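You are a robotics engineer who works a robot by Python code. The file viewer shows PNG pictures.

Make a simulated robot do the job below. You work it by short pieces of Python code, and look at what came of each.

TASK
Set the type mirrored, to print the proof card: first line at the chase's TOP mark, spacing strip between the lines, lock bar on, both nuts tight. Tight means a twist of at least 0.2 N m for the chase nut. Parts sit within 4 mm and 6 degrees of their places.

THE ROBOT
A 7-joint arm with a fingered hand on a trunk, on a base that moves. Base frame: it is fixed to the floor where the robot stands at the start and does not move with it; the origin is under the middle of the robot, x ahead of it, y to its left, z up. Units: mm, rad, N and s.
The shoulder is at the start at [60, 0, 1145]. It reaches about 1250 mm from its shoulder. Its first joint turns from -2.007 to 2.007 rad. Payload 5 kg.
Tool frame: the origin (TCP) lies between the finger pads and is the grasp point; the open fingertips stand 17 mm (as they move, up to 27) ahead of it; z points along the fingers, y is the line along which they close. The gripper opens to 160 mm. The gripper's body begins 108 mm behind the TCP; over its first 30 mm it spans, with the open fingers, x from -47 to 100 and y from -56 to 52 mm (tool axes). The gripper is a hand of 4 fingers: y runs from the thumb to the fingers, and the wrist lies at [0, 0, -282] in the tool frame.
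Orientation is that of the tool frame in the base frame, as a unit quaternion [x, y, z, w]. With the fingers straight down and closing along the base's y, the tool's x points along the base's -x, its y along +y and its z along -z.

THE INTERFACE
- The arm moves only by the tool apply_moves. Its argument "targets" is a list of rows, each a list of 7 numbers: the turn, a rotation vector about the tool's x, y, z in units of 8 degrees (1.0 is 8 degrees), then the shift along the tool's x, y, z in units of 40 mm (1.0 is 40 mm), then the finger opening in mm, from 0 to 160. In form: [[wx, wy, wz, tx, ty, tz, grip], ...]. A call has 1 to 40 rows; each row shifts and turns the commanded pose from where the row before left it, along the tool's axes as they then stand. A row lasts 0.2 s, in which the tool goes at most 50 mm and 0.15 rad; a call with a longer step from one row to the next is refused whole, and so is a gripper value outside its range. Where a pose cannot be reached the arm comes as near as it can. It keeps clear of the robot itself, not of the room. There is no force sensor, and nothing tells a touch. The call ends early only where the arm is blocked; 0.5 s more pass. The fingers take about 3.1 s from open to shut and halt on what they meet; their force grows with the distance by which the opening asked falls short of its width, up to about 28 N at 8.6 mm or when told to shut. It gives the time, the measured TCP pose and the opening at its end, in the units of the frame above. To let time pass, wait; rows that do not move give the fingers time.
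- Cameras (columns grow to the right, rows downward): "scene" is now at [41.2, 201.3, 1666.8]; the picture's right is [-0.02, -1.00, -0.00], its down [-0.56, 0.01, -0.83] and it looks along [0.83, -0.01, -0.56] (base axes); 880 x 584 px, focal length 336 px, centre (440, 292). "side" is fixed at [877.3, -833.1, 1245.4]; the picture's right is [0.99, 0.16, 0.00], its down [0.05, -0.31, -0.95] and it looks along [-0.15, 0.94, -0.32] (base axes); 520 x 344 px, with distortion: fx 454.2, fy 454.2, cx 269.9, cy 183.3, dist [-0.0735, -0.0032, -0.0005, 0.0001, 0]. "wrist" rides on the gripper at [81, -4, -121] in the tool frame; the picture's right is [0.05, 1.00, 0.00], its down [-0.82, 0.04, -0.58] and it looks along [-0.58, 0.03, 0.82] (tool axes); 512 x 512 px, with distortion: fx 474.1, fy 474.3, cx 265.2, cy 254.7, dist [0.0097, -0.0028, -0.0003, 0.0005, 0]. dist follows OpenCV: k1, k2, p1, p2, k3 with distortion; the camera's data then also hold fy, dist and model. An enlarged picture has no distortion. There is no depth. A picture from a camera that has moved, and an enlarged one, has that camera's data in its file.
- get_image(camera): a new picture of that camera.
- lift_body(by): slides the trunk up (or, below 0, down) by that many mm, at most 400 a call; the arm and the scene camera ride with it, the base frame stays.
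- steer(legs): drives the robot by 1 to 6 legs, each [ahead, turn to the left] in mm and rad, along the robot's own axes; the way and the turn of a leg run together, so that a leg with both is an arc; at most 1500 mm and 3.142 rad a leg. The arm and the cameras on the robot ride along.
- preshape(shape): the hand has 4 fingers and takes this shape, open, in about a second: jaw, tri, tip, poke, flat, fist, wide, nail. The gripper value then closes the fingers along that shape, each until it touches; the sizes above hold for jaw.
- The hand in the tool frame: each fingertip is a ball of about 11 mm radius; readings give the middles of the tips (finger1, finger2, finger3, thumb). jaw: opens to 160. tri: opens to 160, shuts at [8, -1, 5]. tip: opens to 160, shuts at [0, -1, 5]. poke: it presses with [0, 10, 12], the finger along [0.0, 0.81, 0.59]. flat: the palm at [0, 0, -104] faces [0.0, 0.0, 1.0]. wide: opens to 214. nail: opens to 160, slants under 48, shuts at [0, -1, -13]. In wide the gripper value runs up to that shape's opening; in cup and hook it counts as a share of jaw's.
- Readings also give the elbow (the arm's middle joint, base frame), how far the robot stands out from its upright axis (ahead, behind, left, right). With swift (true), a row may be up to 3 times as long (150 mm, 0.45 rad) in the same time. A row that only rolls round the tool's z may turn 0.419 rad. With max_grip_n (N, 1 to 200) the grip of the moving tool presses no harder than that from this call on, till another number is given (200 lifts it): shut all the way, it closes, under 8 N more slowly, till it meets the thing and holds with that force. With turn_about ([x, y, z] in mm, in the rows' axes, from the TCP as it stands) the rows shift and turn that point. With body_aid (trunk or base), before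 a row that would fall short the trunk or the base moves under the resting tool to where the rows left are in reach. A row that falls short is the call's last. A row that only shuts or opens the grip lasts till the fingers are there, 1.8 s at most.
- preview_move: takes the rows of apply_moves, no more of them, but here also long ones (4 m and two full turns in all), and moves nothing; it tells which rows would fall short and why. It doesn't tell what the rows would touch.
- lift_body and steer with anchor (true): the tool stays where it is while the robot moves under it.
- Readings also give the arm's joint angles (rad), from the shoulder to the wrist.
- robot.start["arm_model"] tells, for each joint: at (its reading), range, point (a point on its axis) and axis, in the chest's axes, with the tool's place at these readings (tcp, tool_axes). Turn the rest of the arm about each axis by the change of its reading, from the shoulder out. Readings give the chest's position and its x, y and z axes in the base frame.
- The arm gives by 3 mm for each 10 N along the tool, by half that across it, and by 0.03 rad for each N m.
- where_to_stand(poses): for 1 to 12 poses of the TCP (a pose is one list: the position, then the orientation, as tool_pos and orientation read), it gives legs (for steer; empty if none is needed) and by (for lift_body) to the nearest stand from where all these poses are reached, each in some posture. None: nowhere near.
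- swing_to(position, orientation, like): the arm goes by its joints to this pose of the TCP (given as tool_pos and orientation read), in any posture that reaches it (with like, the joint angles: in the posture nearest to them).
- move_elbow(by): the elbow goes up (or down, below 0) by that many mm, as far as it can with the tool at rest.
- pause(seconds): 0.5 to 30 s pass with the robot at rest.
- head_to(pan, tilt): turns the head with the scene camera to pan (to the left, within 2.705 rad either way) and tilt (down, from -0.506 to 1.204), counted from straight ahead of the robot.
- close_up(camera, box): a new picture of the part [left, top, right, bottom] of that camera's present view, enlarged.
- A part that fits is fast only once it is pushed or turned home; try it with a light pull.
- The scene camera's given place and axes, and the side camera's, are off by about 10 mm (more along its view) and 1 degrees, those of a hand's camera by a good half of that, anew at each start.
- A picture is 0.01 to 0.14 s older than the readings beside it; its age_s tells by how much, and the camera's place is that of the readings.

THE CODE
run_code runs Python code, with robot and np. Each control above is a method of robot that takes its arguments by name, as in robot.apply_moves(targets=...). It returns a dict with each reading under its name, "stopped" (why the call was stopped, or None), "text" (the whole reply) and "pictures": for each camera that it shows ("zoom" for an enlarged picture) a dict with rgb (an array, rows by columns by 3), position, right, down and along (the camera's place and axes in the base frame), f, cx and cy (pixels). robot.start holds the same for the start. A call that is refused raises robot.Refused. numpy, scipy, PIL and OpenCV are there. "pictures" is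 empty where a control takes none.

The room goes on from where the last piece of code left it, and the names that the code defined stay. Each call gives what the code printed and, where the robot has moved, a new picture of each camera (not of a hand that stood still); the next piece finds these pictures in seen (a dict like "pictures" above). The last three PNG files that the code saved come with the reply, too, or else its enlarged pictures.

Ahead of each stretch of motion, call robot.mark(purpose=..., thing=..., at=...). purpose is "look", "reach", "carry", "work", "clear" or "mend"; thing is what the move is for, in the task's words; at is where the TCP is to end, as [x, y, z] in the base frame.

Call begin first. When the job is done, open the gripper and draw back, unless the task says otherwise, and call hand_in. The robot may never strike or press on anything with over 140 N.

Request:
begin()

```text
The code runs in /workdir/runs/start0.
time_s: 0.0
tool_pos: [552.9, -319.3, 1072.5]
orientation: [0.0, 1.0, 0.0, 0.0]
grip_width: 160.1
shape: jaw
fingertips: [[29.6, 89.8, 6.6], [0.1, 90.1, 7.1], [-30.4, 89.9, 6.2], [-0.5, -92.2, 3.8]]
joint angles: [0.967, 0.353, 0.471, 1.916, -0.197, 0.918, -1.97]
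elbow: [196.7, -159.2, 1599.0]
trunk travel left (down, up): [-500.0, 490.0]
robot x, y, heading: [-1.3, -1.6, -0.004]
stands out: [618.0, 310.0, 350.0, 428.0]
chest position: [0.2, 1.1, 1143.6]
chest axes: [[1.0, 0.0, -0.0001], [0.0, 1.0, 0.0001], [0.0001, -0.0001, 1.0]]
head pan, tilt: [-0.017, 0.593]
at 0 s; pictures: scene, wrist, side
```

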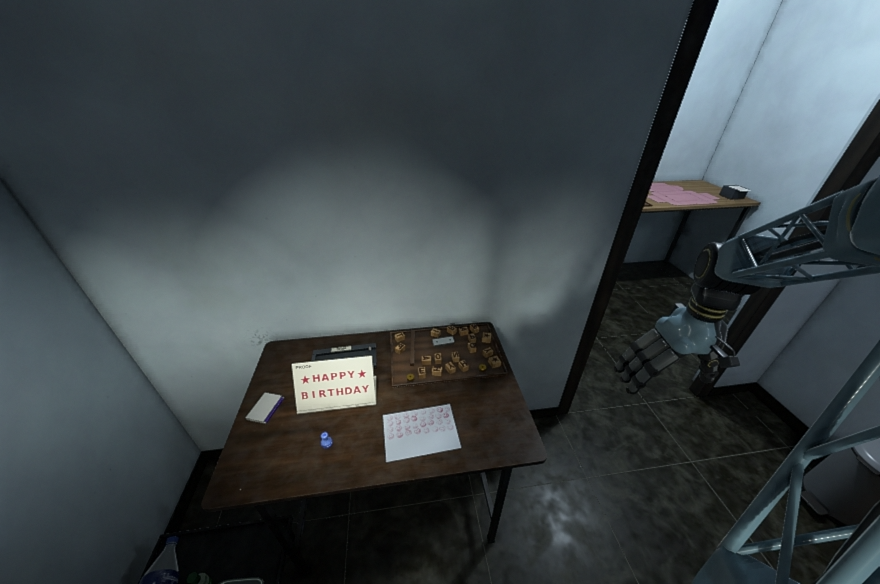

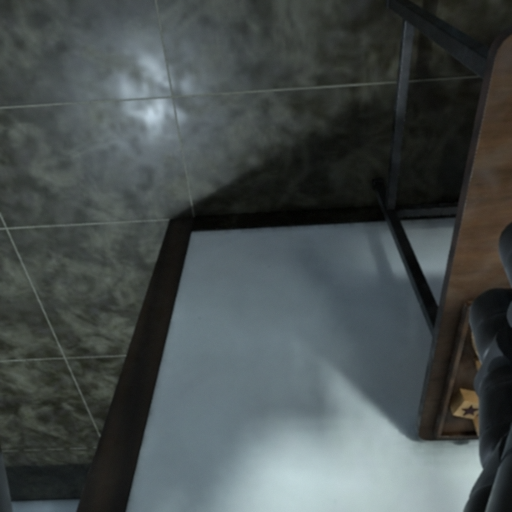

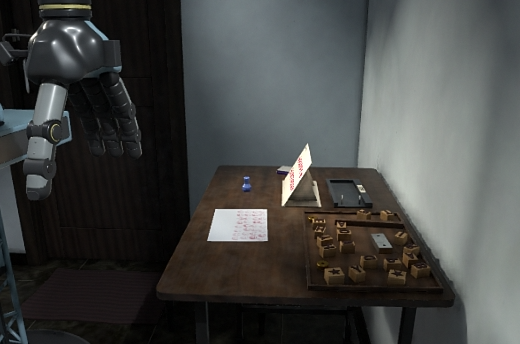

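```python
import numpy as np, cv2
from PIL import Image
print(robot.start.keys())
print(robot.start['arm_model'])
for k,v in robot.start['pictures'].items():
    print(k,{a:b for a,b in v.items() if a!='rgb'})
def sv(p,name):
    Image.fromarray(p['rgb']).save(name)
r=robot.close_up(camera='scene',box=[380,310,520,400]); z1=r['pictures']['zoom']; sv(z1,'z1.png')
r=robot.close_up(camera='scene',box=[270,330,410,420]); z2=r['pictures']['zoom']; sv(z2,'z2.png')
r=robot.close_up(camera='side',box=[290,170,450,300]); z3=r['pictures']['zoom']; sv(z3,'z3.png')
print({a:b for a,b in z1.items() if a!='rgb'}, z1['rgb'].shape)
```

```text
dict_keys(['stopped', 'text', 'time_s', 'tool_pos', 'orientation', 'grip_width', 'shape', 'fingertips', 'joint angles', 'elbow', 'trunk travel left (down, up)', 'robot x, y, heading', 'stands out', 'chest position', 'chest axes', 'head pan, tilt', 'pictures', 'arm_model'])
{'at': [0.96691, 0.35168, 0.47194, 1.91637, -0.19757, 0.91874, -1.96995], 'range': [[-1.95477, 1.95477], [-0.31416, 2.70526], [-2.56563, 2.56563], [0.03491, 2.56563], [-2.86234, 2.86234], [-2.00713, 2.00713], [-3.00197, 3.00197]], 'point': [[59.9, 0.1, -99.9], [59.9, 0.1, 0.1], [89.2, -42.4, 140.7], [194.2, -160.0, 455.5], [322.6, -223.4, 399.7], [552.2, -320.1, 209.6], [552.2, -320.1, 139.6]], 'axis': [[0.0001, -0.0001, -1.0], [0.8232, 0.5678, 0.0], [0.1955, -0.2835, 0.9388], [0.4908, 0.8571, 0.1566], [0.7326, -0.3087, -0.6067], [0.3887, 0.9214, 0.0005], [0.0004, 0.0004, -1.0]], 'slides': [False, False, False, False, False, False, False], 'tcp': [552.3, -320.0, -72.1], 'tool_axes': [[-1.0, 0.0, -0.0004], [0.0, 1.0, 0.0004], [0.0004, 0.0004, -1.0]]}
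scene {'position': array([  41.2,  201.3, 1666.8]), 'right': array([-1.790e-02, -9.998e-01, -1.000e-04]), 'down': array([-0.5596,  0.01  , -0.8287]), 'along': array([ 0.8286, -0.0148, -0.5597]), 'f': 335.6, 'cx': 440.0, 'cy': 292.0, 'age_s': 0.033}
wrist {'position': array([ 473. , -323.1, 1193.5]), 'right': array([-0.0517,  0.9987,  0.0012]), 'down': array([0.8158, 0.0415, 0.5768]), 'along': array([ 0.5759,  0.0308, -0.8169]), 'f': 474.1, 'cx': 265.2, 'cy': 254.7, 'fy': 474.3, 'dist': array([ 0.0097, -0.0028, -0.0003,  0.0005,  0.    ]), 'model': 'radial', 'age_s': 0.022}
side {'position': array([ 877.3, -833.1, 1245.4]), 'right': array([0.9875, 0.1578, 0.    ]), 'down': array([ 0.0497, -0.3112, -0.949 ]), 'along': array([-0.1497,  0.9372, -0.3151]), 'f': 454.2, 'cx': 269.9, 'cy': 183.3, 'fy': 454.2, 'dist': array([-0.0735, -0.0032, -0.0005,  0.0001,  0.    ]), 'model': 'radial', 'age_s': 0.022}
{'position': array([  41.2,  201.3, 1666.8]), 'right': array([-1.790e-02, -9.998e-01, -1.000e-04]), 'down': array([-0.5596,  0.01  , -0.8287]), 'along': array([ 0.8286, -0.0148, -0.5597]), 'f': 2109.8, 'cx': 377.1, 'cy': -104.0, 'age_s': 0.033} (584, 880, 3)
at 0 s; pictures: z1.png, z2.png, z3.png
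```

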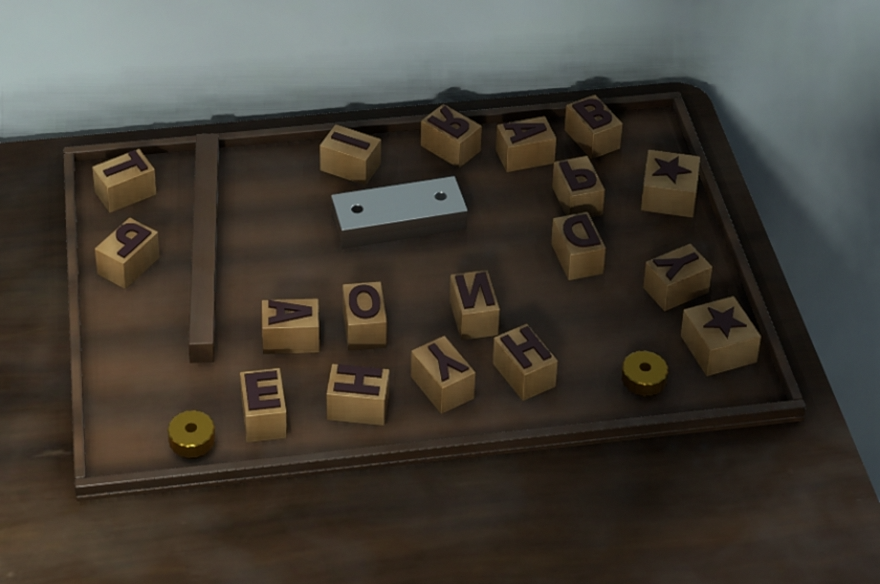

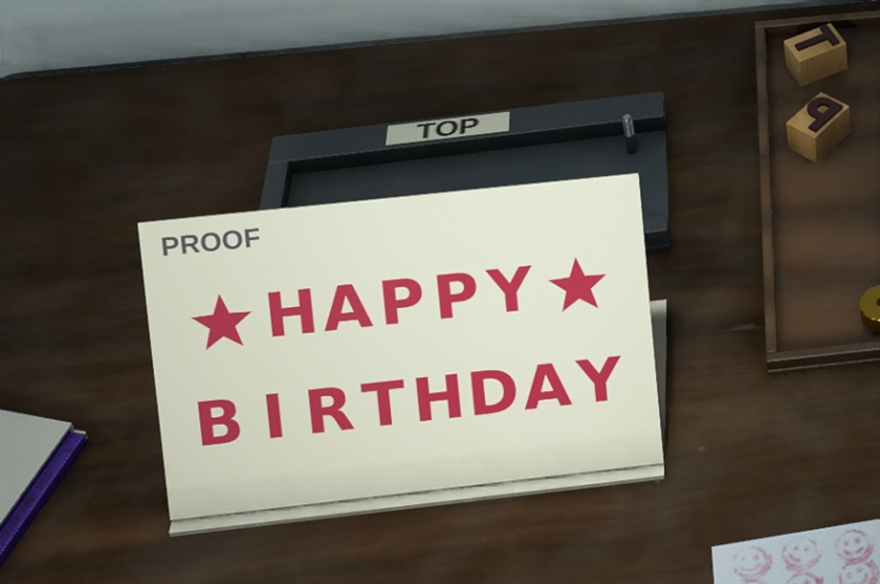

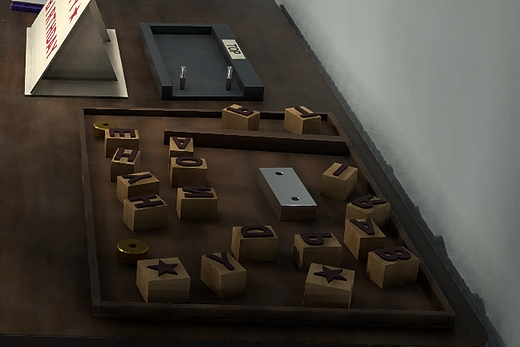

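```python
def ray(p,u,v):
    fx=p['f']; fy=p.get('fy',fx)
    x=(u-p['cx'])/fx; y=(v-p['cy'])/fy
    if 'dist' in p and p['dist'] is not None and np.any(p['dist']):
        q=cv2.undistortPoints(np.array([[[u,v]]],float),np.array([[fx,0,p['cx']],[0,fy,p['cy']],[0,0,1]]),np.array(p['dist'],float))[0,0]
        x,y=q
    d=np.array(p['right'])*x+np.array(p['down'])*y+np.array(p['along'])
    return np.array(p['position'],float), d/np.linalg.norm(d)
def onz(p,u,v,z):
    o,d=ray(p,u,v); return o+d*(z-o[2])/d[2]
def tri(*obs):
    A=np.zeros((3,3));b=np.zeros(3);rs=[]
    for p,u,v in obs:
        o,d=ray(p,u,v); M=np.eye(3)-np.outer(d,d);A+=M;b+=M@o;rs.append((o,M))
    X=np.linalg.solve(A,b)
    return X,[round(float(np.linalg.norm(M@(X-o))),1) for o,M in rs]
def proj(p,X):
    X=np.atleast_2d(np.array(X,float))-np.array(p['position'])
    c=np.stack([X@p['right'],X@p['down'],X@p['along']],1)
    x=c[:,0]/c[:,2];y=c[:,1]/c[:,2]
    if 'dist' in p and p['dist'] is not None:
        k1,k2,p1,p2,k3=p['dist'];r2=x*x+y*y;f=1+k1*r2+k2*r2*r2+k3*r2**3
        x,y=x*f+2*p1*x*y+p2*(r2+2*x*x),y*f+p1*(r2+2*y*y)+2*p2*x*y
    return np.stack([x*p['f']+p['cx'],y*p.get('fy',p['f'])+p['cy']],1)
np.set_printoptions(precision=1,suppress=True,linewidth=150)
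S0=robot.start['pictures']['scene'];D0=robot.start['pictures']['side']
print('nut1',tri((z1,645,367),(z3,133,245)))
print('nut2',tri((z1,191,428),(z3,105,124)))
print('hole1',tri((z1,441,196),(z3,294,198)))
print('hole2',tri((z1,357,209),(z3,279,173)))
print('star',tri((z1,724,322),(z3,163,268)))
print('star',tri((z1,672,169),(z3,329,274)))
print('stud',tri((z2,628,117),(z3,229,68)))
print('tbl corner',tri((S0,547,461),(D0,157,293)))
print('tray corner',tri((z1,803,404),(z3,93,304)))
for uv in [(547,461),(203,508),(268,342),(495,321)]:
    print(onz(S0,*uv,760))
```

```text
nut1 (array([859. ,  34.6, 787.2]), [8.2, 8.2])
nut2 (array([819. , 285. , 787.2]), [8.4, 8.4])
hole1 (array([995. , 142.5, 789.6]), [10.6, 10.6])
hole2 (array([985.4, 193.8, 789.1]), [10.3, 10.3])
star (array([884.1, -12.7, 795.3]), [8.6, 8.6])
star (array([1009.6,   -0. ,  796.2]), [10.7, 10.7])
stud (array([946.5, 439.8, 801.5]), [10.8, 10.8])
tbl corner (array([ 538.9, -104.2,  762.6]), [3.2, 3.2])
tray corner (array([834.5, -50.4, 781.8]), [9.1, 9.1])
[ 543.4 -103.6  760. ]
[440.3 780.1 760. ]
[1042.6  863.8  760. ]
[1157.7  -54.1  760. ]
at 0 s; pictures: none, as the robot has not moved
```

```python
def zoom(cam,box,name=None):
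    p=robot.close_up(camera=cam,box=[float(b) for b in box])['pictures']['zoom']
    if name: show(p,name)
    return p
def show(p,name,s=1,gamma=0.7):
    im=p['rgb'] if isinstance(p,dict) else p
    im=(255*(im/255.)**gamma).astype(np.uint8)
    if s!=1: im=cv2.resize(im,None,fx=s,fy=s,interpolation=cv2.INTER_CUBIC)
    Image.fromarray(im).save(name)
a1=zoom('side',[315,168,393,219]);show(a1,'a1.png',2)
a2=zoom('side',[300,205,410,278]);show(a2,'a2.png',2)
show(D0,'a3.png',2,0.5)
```

```text
at 0 s; pictures: a1.png, a2.png, a3.png
```

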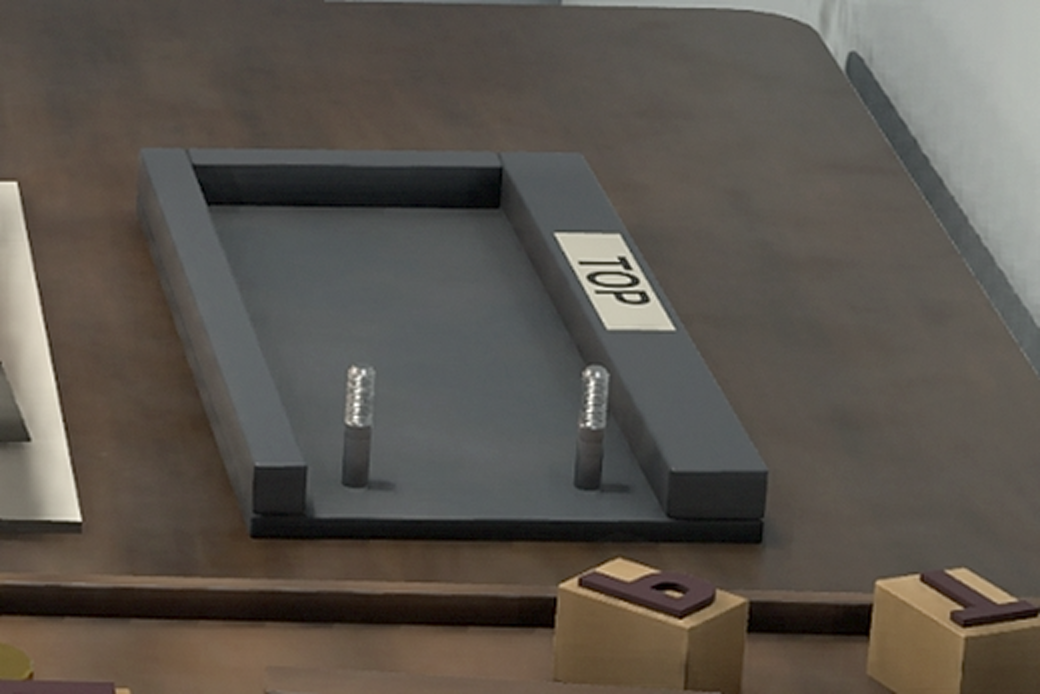

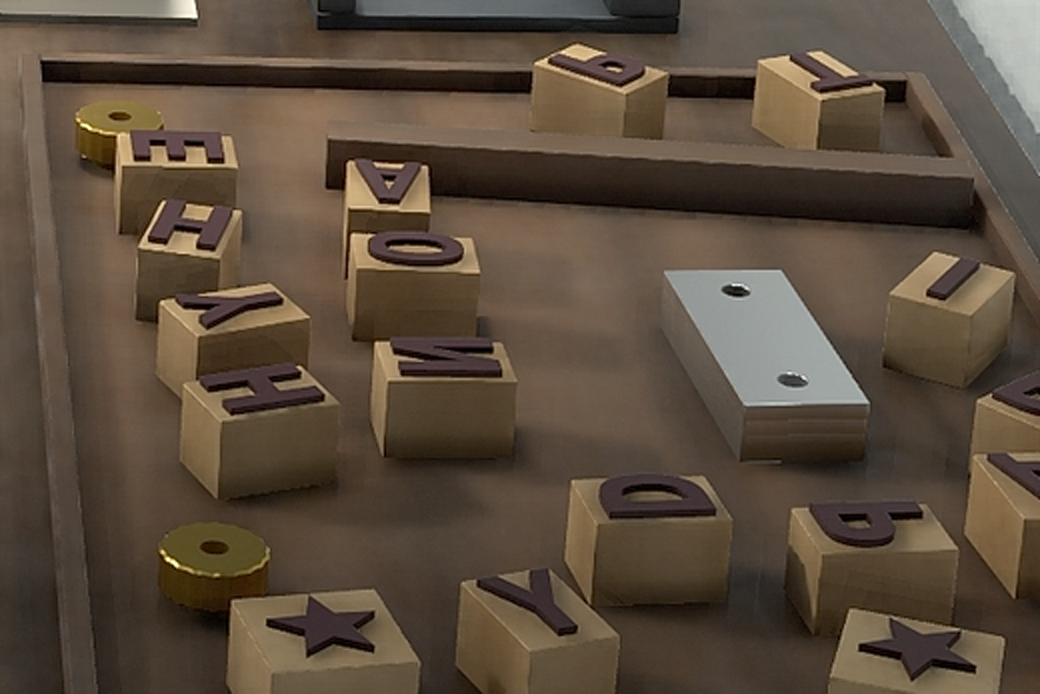

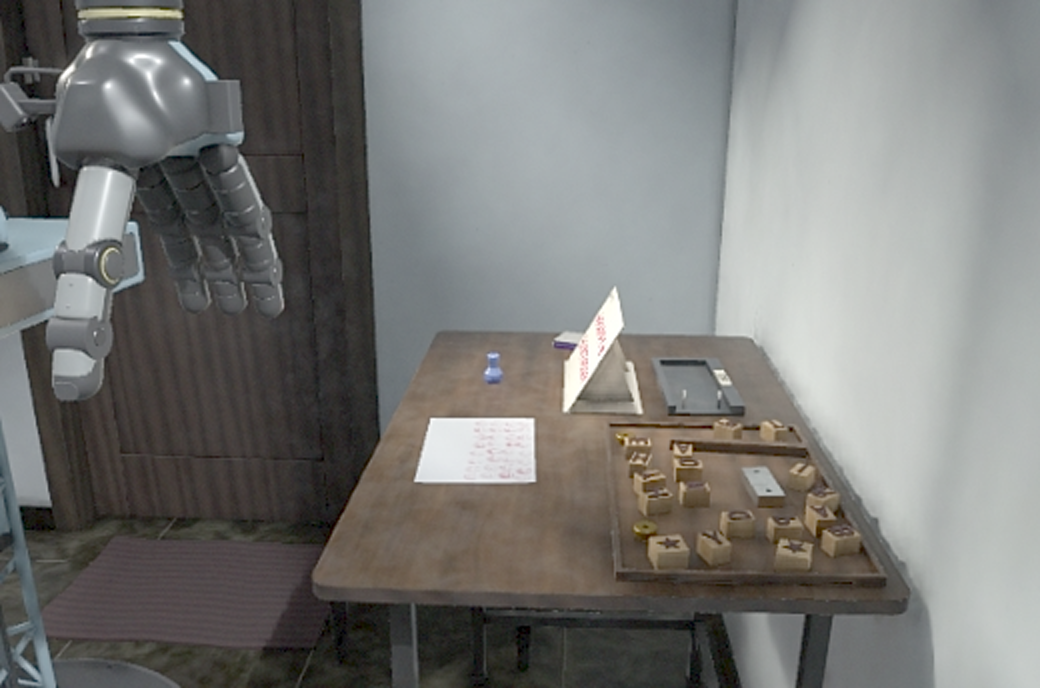

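```python
def ony(p,u,v,y):
    o,d=ray(p,u,v); return o+d*(y-o[1])/d[1]
for uv in [(71,112),(70,140),(25,340),(10,250),(90,342),(40,330)]:
    print(uv,[ony(D0,*uv,y) for y in (-150,0,150)])
print('card top R',tri((z2,638,174),(D0,308,143)))
print('card foot R front',tri((z2,663,477),(D0,281,205)))
print('card foot R back',tri((z2,666,300),(D0,321,205)))
print('card top L',onz(z2,138,223,905))
print('chase far R',tri((z2,663,93),(a1,766/2,471/2)))
print('chase far L',tri((z2,272,137),(a1,584/2,154/2)))
poses=[[x,y,790,0,1,0,0] for x,y in [(1060,30),(880,-15),(820,285),(1010,330),(950,440),(930,620),(880,620)]]
print(robot.where_to_stand(poses=poses)['text'])
b1=zoom('side',[0,90,180,344]);show(b1,'a1.png',2,0.5)
b2=zoom('scene',[380,400,880,584]);show(b2,'a2.png',1,0.5)
```

```text
(71, 112) [array([ 432.1, -150. , 1123.4]), array([ 334.3,    0. , 1096.6]), array([ 236.6,  150. , 1069.8])]
(70, 140) [array([ 423.3, -150. , 1075.3]), array([ 323.6,    0. , 1037.9]), array([ 223.9,  150. , 1000.6])]
(25, 340) [array([ 245.3, -150. ,  640.1]), array([106.5,   0. , 507.2]), array([-32.2, 150. , 374.2])]
(10, 250) [array([ 257.4, -150. ,  852.4]), array([121.3,   0. , 766.1]), array([-14.8, 150. , 679.8])]
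(90, 342) [array([ 400.4, -150. ,  658.8]), array([295.7,   0. , 530. ]), array([191. , 150. , 401.2])]
(40, 330) [array([ 288.2, -150. ,  671.8]), array([158.8,   0. , 545.8]), array([ 29.5, 150. , 419.8])]
card top R (array([781.1, 396.8, 947.5]), [9.9, 9.9])
card foot R front (array([719.9, 390.6, 774.4]), [7.1, 7.1])
card foot R back (array([834.6, 405.3, 776. ]), [7.0, 7.0])
card top L [781.3 643.8 905. ]
chase far R (array([984.2, 426.6, 786.1]), [10.2, 10.2])
chase far L (array([950.8, 651.4, 785.8]), [10.2, 10.2])
legs: [[0.0, 0.464], [335.4, 0.0], [0.0, -0.464]]
by: 0.0
at 0 s; pictures: scene, wrist, side, a1.png, a2.png
```

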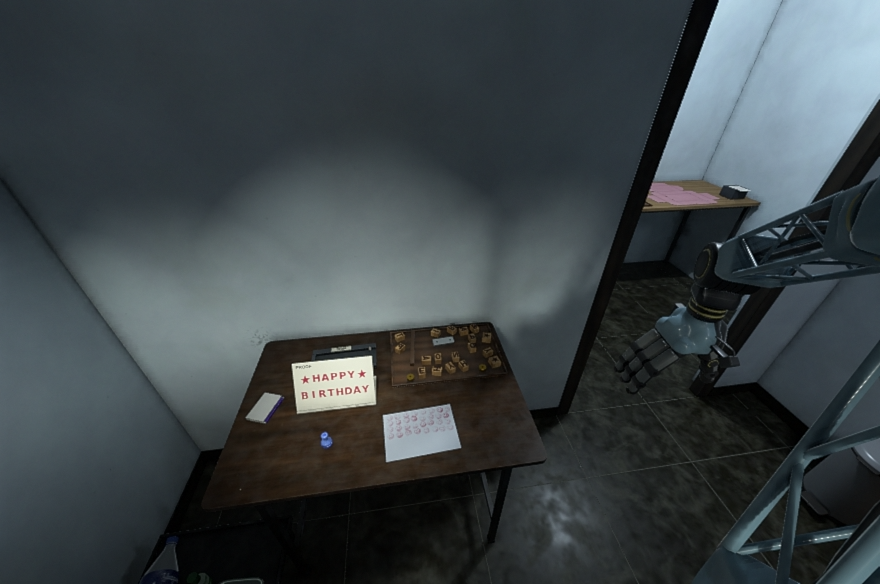

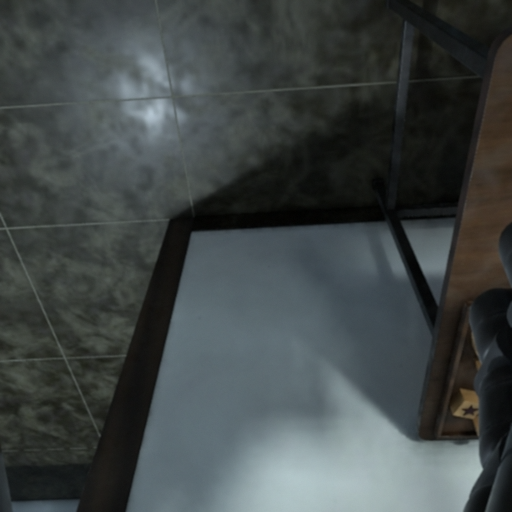

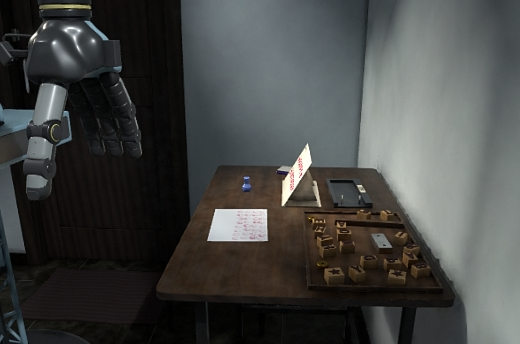

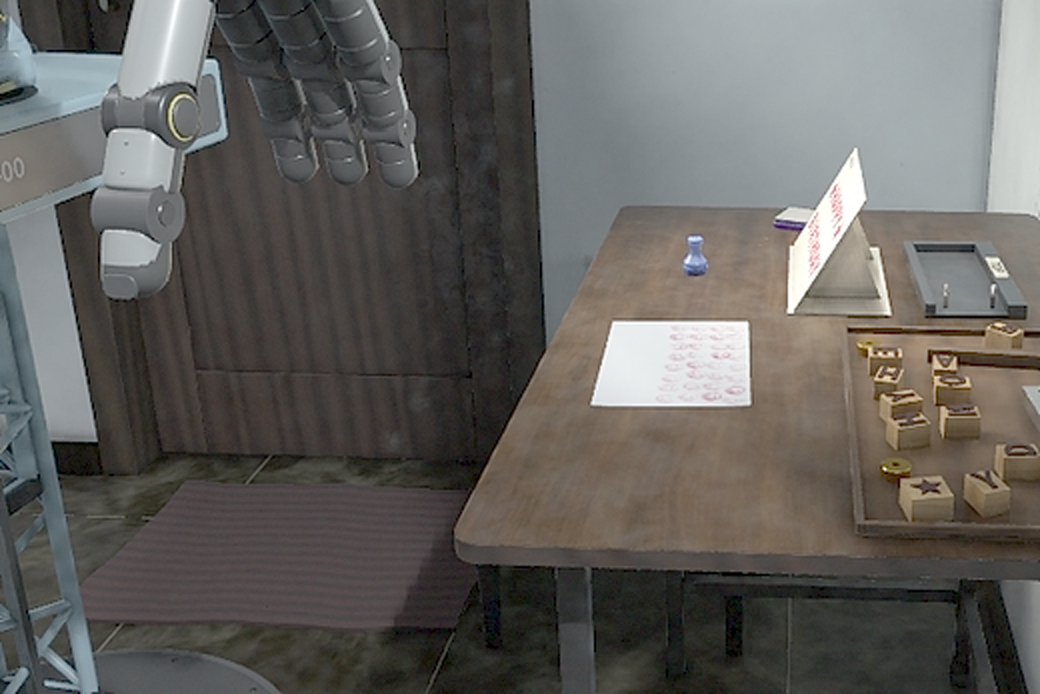

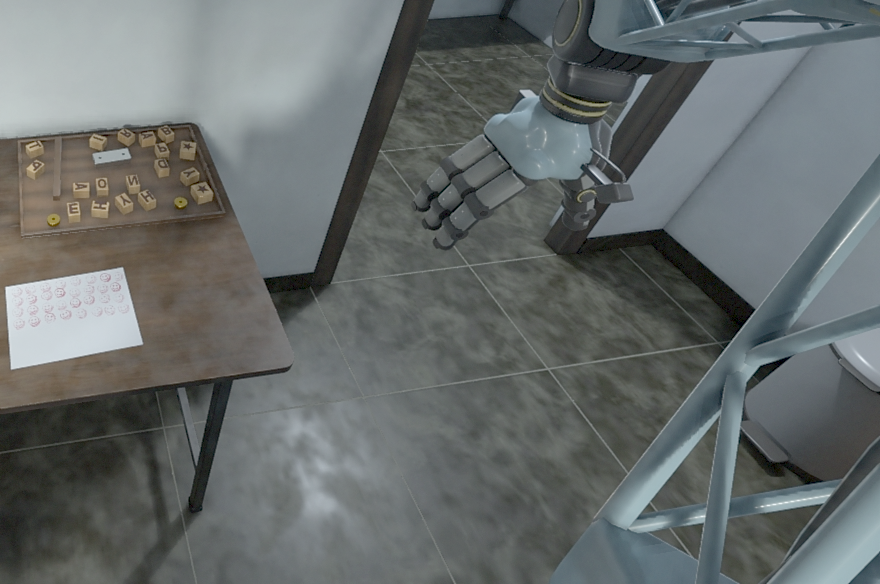

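```python
b2=zoom('scene',[130,380,560,584]);show(b2,'a2.png',1,0.4)
print({a:b for a,b in b2.items() if a!='rgb'})
print('FR leg foot',onz(S0,491,541,0))
for uv in [(490,650),(675,680),(735,655),(280,692),(130,650)]:
    print(uv,onz(b1,uv[0]/2,uv[1]/2,0),onz(b1,uv[0]/2,uv[1]/2,200),onz(b1,uv[0]/2,uv[1]/2,300))
b1=zoom('side',[140,270,460,344]);show(b1,'a1.png',2,0.4)
```

```text
{'position': array([  41.2,  201.3, 1666.8]), 'right': array([-0., -1., -0.]), 'down': array([-0.6,  0. , -0.8]), 'along': array([ 0.8, -0. , -0.6]), 'f': 686.9, 'cx': 634.4, 'cy': -13.6, 'age_s': 0.033}
FR leg foot [624.  -24.8   0. ]
(490, 650) [179.5 744.1   0. ] [291.6 490.8 200. ] [347.6 364.1 300. ]
(675, 680) [498.5 718.3   0. ] [559.3 469.1 200. ] [589.7 344.6 300. ]
(735, 655) [581.9 795.2   0. ] [629.4 533.7 200. ] [653.1 402.9 300. ]
(280, 692) [-107.8  592.2    0. ] [ 50.4 363.3 200. ] [129.5 248.9 300. ]
(130, 650) [-408.4  650.1    0. ] [-201.9  411.9  200. ] [-98.7 292.8 300. ]
at 0 s; pictures: a2.png, a1.png
```

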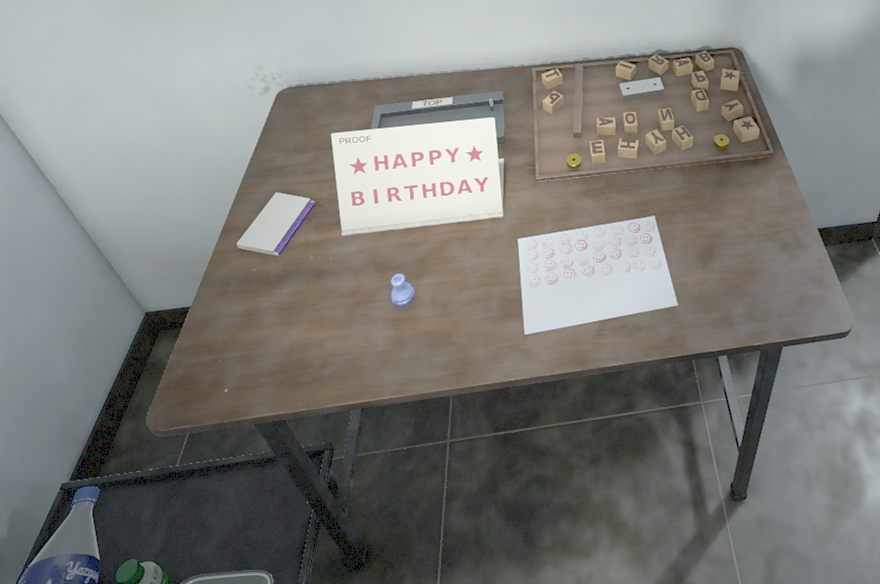

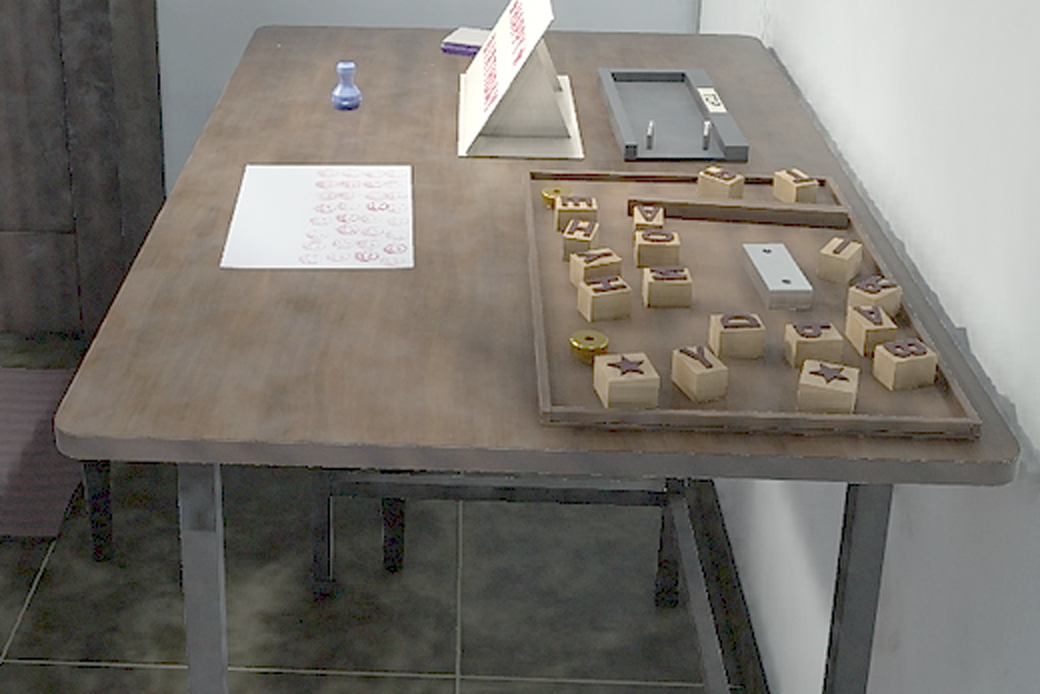

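```python
robot.mark(purpose='reach',thing='type in the tray',at=[846,-22,1072])
r=robot.preshape(shape='nail'); print(r['text'])
r=robot.steer(legs=[[0,0.745],[352,0],[0,-0.625]]); print(r['text'])
```

```text
time_s: 0.9
tool_pos: [552.9, -319.3, 1072.5]
orientation: [0.0, 1.0, 0.0, 0.0]
grip_width: 160.1
shape: nail
fingertips: [[30.3, 123.5, -13.8], [0.1, 90.1, 7.1], [-30.0, 123.3, -14.2], [0.0, -92.9, 4.1]]
joint angles: [0.967, 0.353, 0.471, 1.916, -0.197, 0.918, -1.97]
elbow: [196.7, -159.2, 1599.0]
trunk travel left (down, up): [-500.0, 490.0]
robot x, y, heading: [-1.3, -1.6, -0.004]
stands out: [618.0, 310.0, 350.0, 429.0]
chest position: [0.2, 1.1, 1143.6]
chest axes: [[1.0, 0.0, -0.0001], [0.0, 1.0, 0.0001], [0.0001, -0.0001, 1.0]]
head pan, tilt: [-0.017, 0.593]
time_s: 6.9
tool_pos: [845.0, -25.4, 1073.2]
orientation: [-0.056, 0.998, 0.001, 0.001]
grip_width: 160.1
shape: nail
fingertips: [[30.3, 124.5, -15.2], [-0.4, 89.7, 6.4], [-30.5, 124.8, -15.1], [0.0, -92.9, 4.1]]
joint angles: [0.967, 0.351, 0.471, 1.916, -0.195, 0.92, -1.972]
elbow: [471.0, 94.9, 1598.3]
trunk travel left (down, up): [-500.0, 490.0]
robot x, y, heading: [260.6, 230.9, 0.11]
stands out: [618.0, 310.0, 350.0, 428.0]
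chest position: [261.7, 232.3, 1144.7]
chest axes: [[0.9938, 0.1108, -0.0001], [-0.1108, 0.9938, -0.0002], [0.0001, 0.0002, 1.0]]
head pan, tilt: [-0.017, 0.593]
at 7 s; pictures: scene, wrist, side
```

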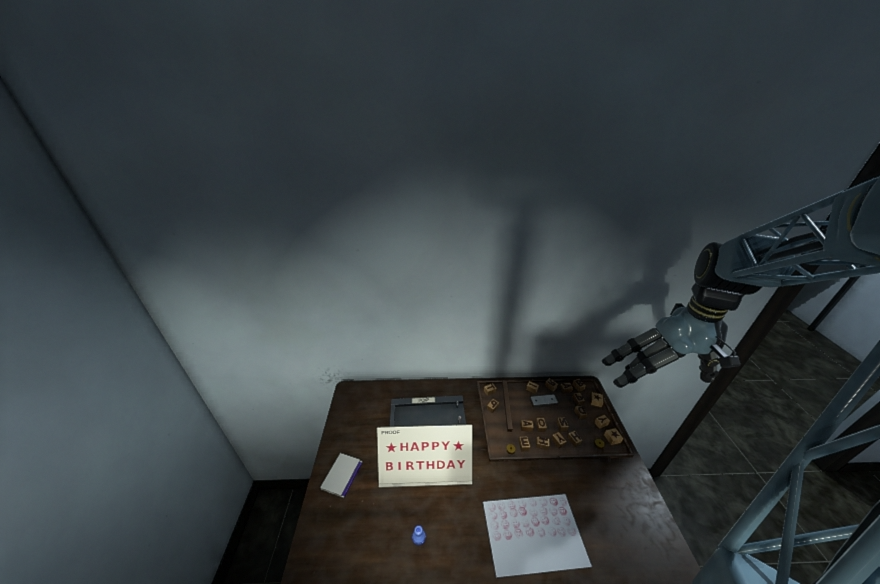

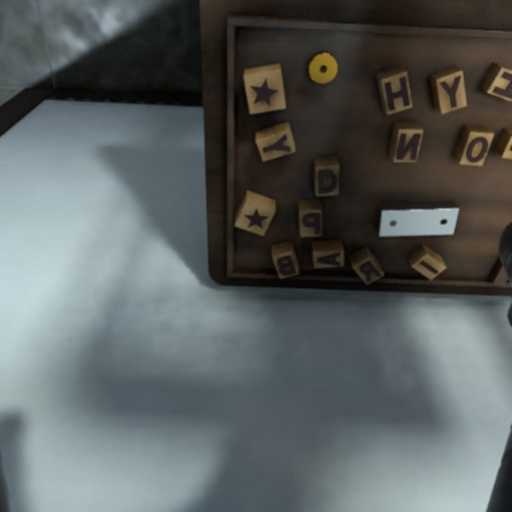

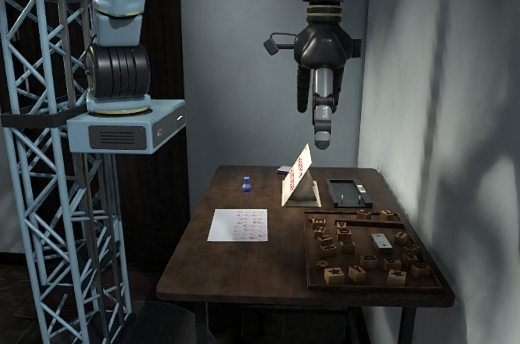

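```python
S1=seen['scene'];W1=seen['wrist'];R1=r
s1a=zoom('scene',[470,368,560,428]);s1b=zoom('scene',[545,368,635,428]);s1c=zoom('scene',[490,405,640,465])
s1t=zoom('scene',[470,360,645,476],'a1.png')
s1ch=zoom('scene',[380,380,480,446],'a2.png')
w1=zoom('wrist',[212,0,512,300]);show(w1,'a3.png',2)
```

```text
at 7 s; pictures: a1.png, a2.png, a3.png
```

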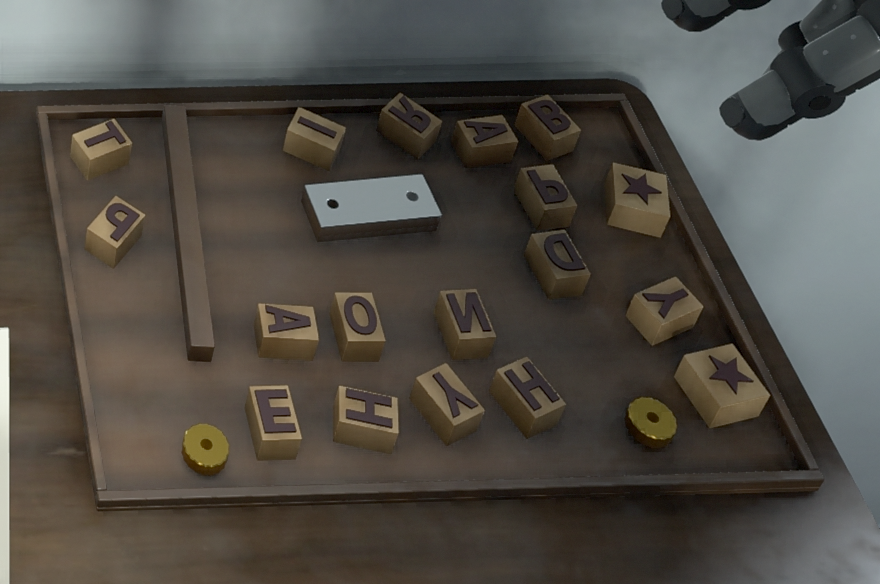

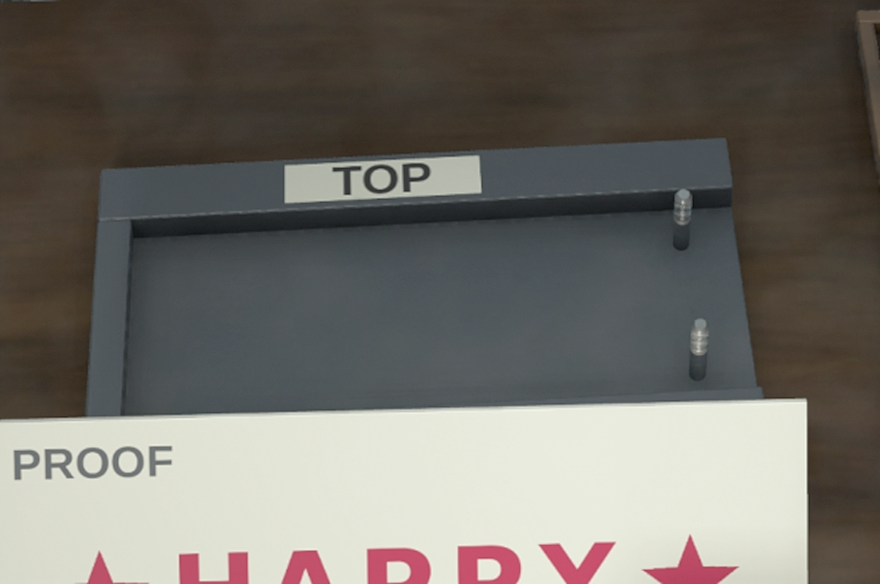

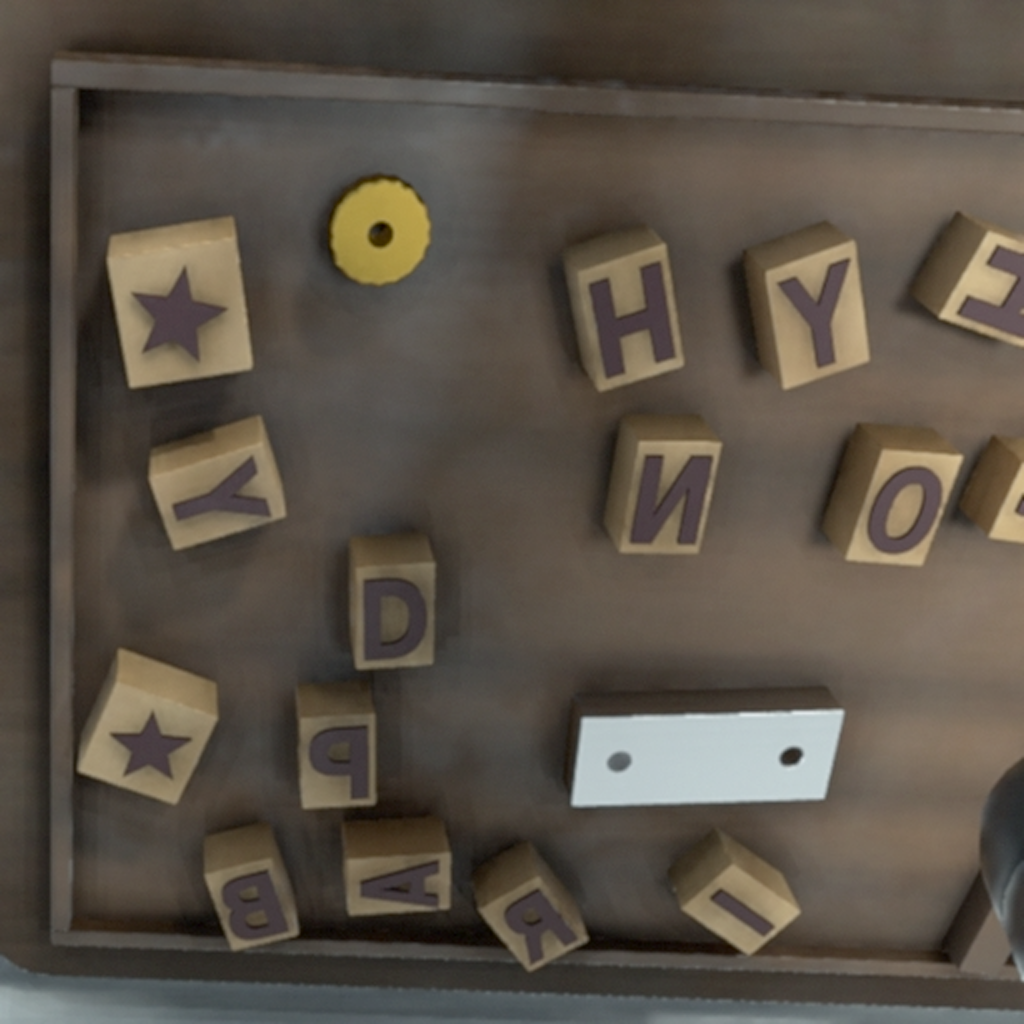

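```python
from scipy.spatial.transform import Rotation as Rot, Slerp
from scipy.optimize import least_squares
np.set_printoptions(precision=2,suppress=True,linewidth=160)
print(repr(R1['tool_pos']),repr(R1['orientation']),R1['joint angles'])
Rt=Rot.from_quat(R1['orientation']).as_matrix()
for W,rr in ((robot.start['pictures']['wrist'],robot.start),(W1,R1)):
    Rt=Rot.from_quat(rr['orientation']).as_matrix()
    print(Rt.T@(W['position']-np.array(rr['tool_pos'])))
    print(np.round(Rt.T@np.stack([W['right'],W['down'],W['along']],1),4).tolist())
print('star2',tri((w1,177/2,317/2),(s1t,731,373)),tri((w1,177/2,317/2),(z3,163,268)))
print('star1',tri((w1,151/2,747/2),(s1t,640,188)),tri((w1,151/2,747/2),(z3,329,274)))
print('nut',tri((w1,380/2,234/2),(s1t,653,417)),tri((w1,380/2,234/2),(z3,133,245)))
print('hole',tri((w1,619/2,762/2),(s1t,412,196)),tri((w1,619/2,762/2),(z3,294,198)))
print('hole',tri((w1,791/2,757/2),(s1t,333,203)),tri((w1,791/2,757/2),(z3,279,173)))
print(robot.preview_move(targets=[[0,0,0,0,0,1,46]])['text'])
```

```text
[845.0, -25.4, 1073.2] [-0.056, 0.998, 0.001, 0.001] [0.967, 0.351, 0.471, 1.916, -0.195, 0.92, -1.972]
[  79.9   -3.8 -121. ]
[[0.0517, -0.8158, -0.5759], [0.9987, 0.0415, 0.0308], [-0.0012, -0.5768, 0.8169]]
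[  79.04   -3.32 -121.67]
[[0.0514, -0.8163, -0.5754], [0.9987, 0.0418, 0.0299], [-0.0003, -0.5761, 0.8174]]
star2 (array([890.41, -15.39, 787.3 ]), [5.2, 5.2]) (array([880.95, -19.26, 793.18]), [3.2, 3.2])
star1 (array([1020.68,   -2.84,  781.22]), [6.8, 6.8]) (array([1003.82,   -6.81,  792.41]), [2.4, 2.4])
nut (array([865.76,  31.81, 775.77]), [5.5, 5.5]) (array([856.  ,  26.31, 786.07]), [2.8, 2.8])
hole (array([1008.35,  140.51,  771.88]), [6.8, 6.8]) (array([988.89, 129.18, 788.66]), [2.5, 2.5])
hole (array([997.86, 191.91, 772.22]), [6.7, 6.7]) (array([979.21, 178.1 , 789.  ]), [2.2, 2.2])
every row is in reach
fingertips at the last pose, as now bent (base frame): [[802.0, 95.0, 1048.0], [835.0, 64.0, 1027.0], [861.0, 102.0, 1048.0], [856.0, -118.0, 1029.0]]
at 7 s; pictures: scene, wrist, side
```

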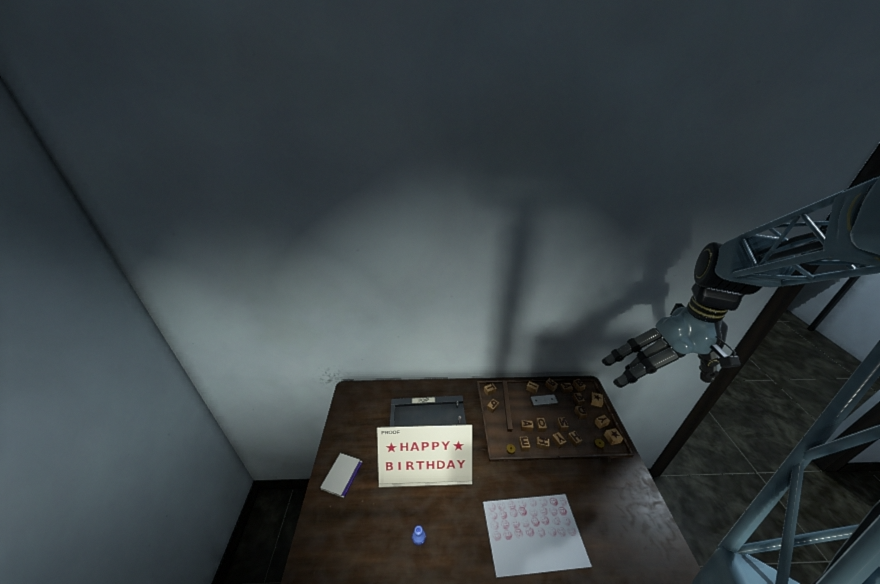

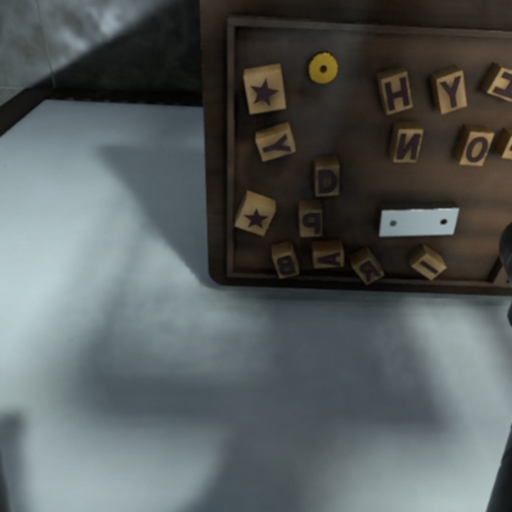

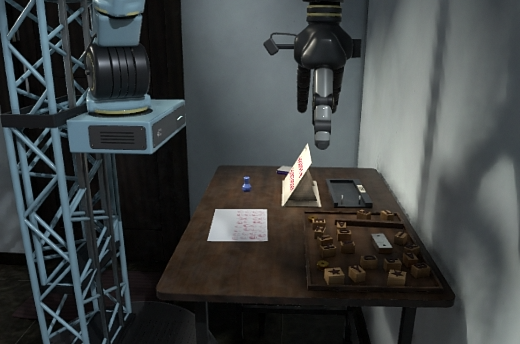

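```python
def Ryaw(a,tilt=None):
    """fingers down; a = heading (deg) of the tool's y axis in the base frame; tilt = base-frame rotation vector (deg)"""
    a=np.radians(a); y=np.array([np.cos(a),np.sin(a),0]); z=np.array([0,0,-1.]); x=np.cross(y,z)
    R=np.stack([x,y,z],1)
    if tilt is not None: R=Rot.from_rotvec(np.radians(tilt)).as_matrix()@R
    return R
def yawof(R): return np.degrees(np.arctan2(R[1,1],R[0,1]))
class C: pass
cmd=C(); cmd.p=np.array(R1['tool_pos'],float); cmd.R=Rot.from_quat(R1['orientation']).as_matrix(); cmd.g=160.
LOG=[]
def rows_from(poses,p=None,R=None):
    p=cmd.p.copy() if p is None else p; R=cmd.R.copy() if R is None else R
    rows=[]
    for (q,Q,g) in poses:
        w=Rot.from_matrix(R.T@Q).as_rotvec(); t=R.T@(q-p)
        rows.append([float(v) for v in list(np.degrees(w)/8)+list(t/40)+[g]])
        p=q;R=Q
    return rows
def seg(p0,R0,g0,p1,R1_,g1,step=45,ang=0.14,n=None,ease=False):
    p1=np.array(p1,float); rv=Rot.from_matrix(R0.T@R1_).as_rotvec()
    if n is None: n=max(1,int(np.ceil(max(np.linalg.norm(p1-p0)/step,np.linalg.norm(rv)/ang)-1e-6)))
    return [(p0+(p1-p0)*s,R0@Rot.from_rotvec(rv*s).as_matrix(),g1) for s in np.arange(1,n+1)/n]
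def run(poses,quiet=False,**kw):
    global last
    for i in range(0,len(poses),40):
        ch=poses[i:i+40]
        r=robot.apply_moves(targets=rows_from(ch),**kw)
        cmd.p,cmd.R,cmd.g=np.array(ch[-1][0],float),ch[-1][1].copy(),ch[-1][2]
        last=r
        Rm=Rot.from_quat(r['orientation']).as_matrix()
        dp=np.array(r['tool_pos'])-cmd.p; dr=np.degrees(Rot.from_matrix(Rm@cmd.R.T).as_rotvec())
        LOG.append(dict(p=cmd.p.copy(),R=cmd.R.copy(),r={k:v for k,v in r.items() if k!='pictures'}))
        if not quiet or r['stopped']: print('t',r['time_s'],'pos',r['tool_pos'],'dp',dp,'dr',dr,'grip',r['grip_width'],'q',r['joint angles'],'stopped',r['stopped'])
        if r['stopped']: print(r['text']); break
    return r
def go(p,R=None,g=None,**kw):
    k={a:kw.pop(a) for a in ('step','ang','n') if a in kw}
    return run(seg(cmd.p,cmd.R,cmd.g,p,cmd.R if R is None else R,cmd.g if g is None else g,**k),**kw)
robot.mark(purpose='reach',thing='star sort',at=[881,-18,900])
r=go([881,-18,900],Ryaw(102),44,step=22)
print(r['text'])
```

```text
t 9.3 pos [881.7, -18.7, 899.9] dp [ 0.7 -0.7 -0.1] dr [ 0.1   0.13 -0.18] grip 51.1 q [0.84, 0.63, 0.38, 1.932, -0.37, 0.649, -1.894] stopped None
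time_s: 9.3
tool_pos: [881.7, -18.7, 899.9]
orientation: [-0.103, 0.995, 0.001, -0.001]
grip_width: 51.1
shape: nail
fingertips: [[30.3, 124.5, -15.2], [0.0, 32.9, -11.8], [-30.5, 124.8, -15.1], [-0.4, -37.2, -11.3]]
joint angles: [0.84, 0.63, 0.38, 1.932, -0.37, 0.649, -1.894]
elbow: [573.0, 32.7, 1524.0]
joints allow a turn about the tool's z of: [6.109, -1.745]
trunk travel left (down, up): [-500.0, 490.0]
robot x, y, heading: [260.6, 230.9, 0.11]
stands out: [652.0, 310.0, 350.0, 417.0]
chest position: [261.6, 232.1, 1144.8]
chest axes: [[0.9938, 0.111, 0.0], [-0.111, 0.9938, 0.0], [0.0, 0.0, 1.0]]
head pan, tilt: [-0.017, 0.593]
at 9 s; pictures: scene, wrist, side
```

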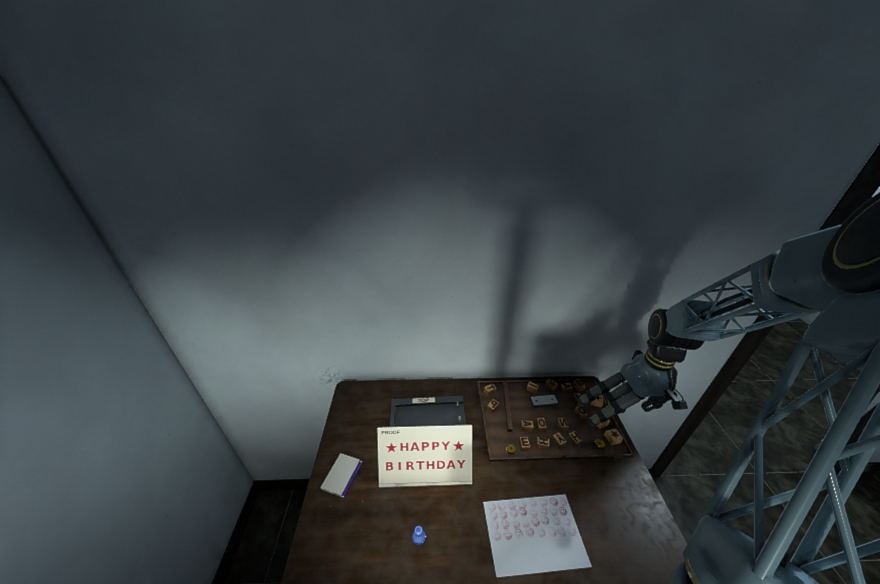

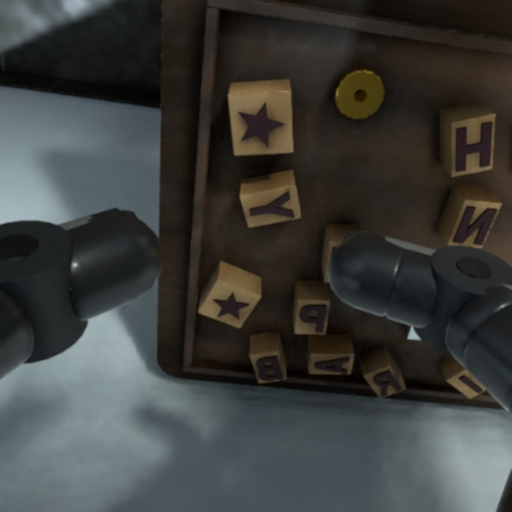

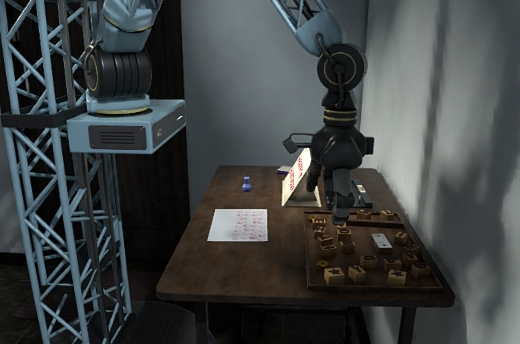

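```python
W2=seen['wrist'];R2=r
rr=robot.get_image(camera='wrist');print(rr['text'])
f1=zoom('wrist',[0,150,256,406]);show(f1,'a1.png',2,0.45)
f2=zoom('wrist',[290,180,512,402]);show(f2,'a2.png',2,0.45)
f3=zoom('side',[270,110,400,240]);show(f3,'a3.png',2,0.45)
```

```text
taken
at 9 s; pictures: a1.png, a2.png, a3.png
```

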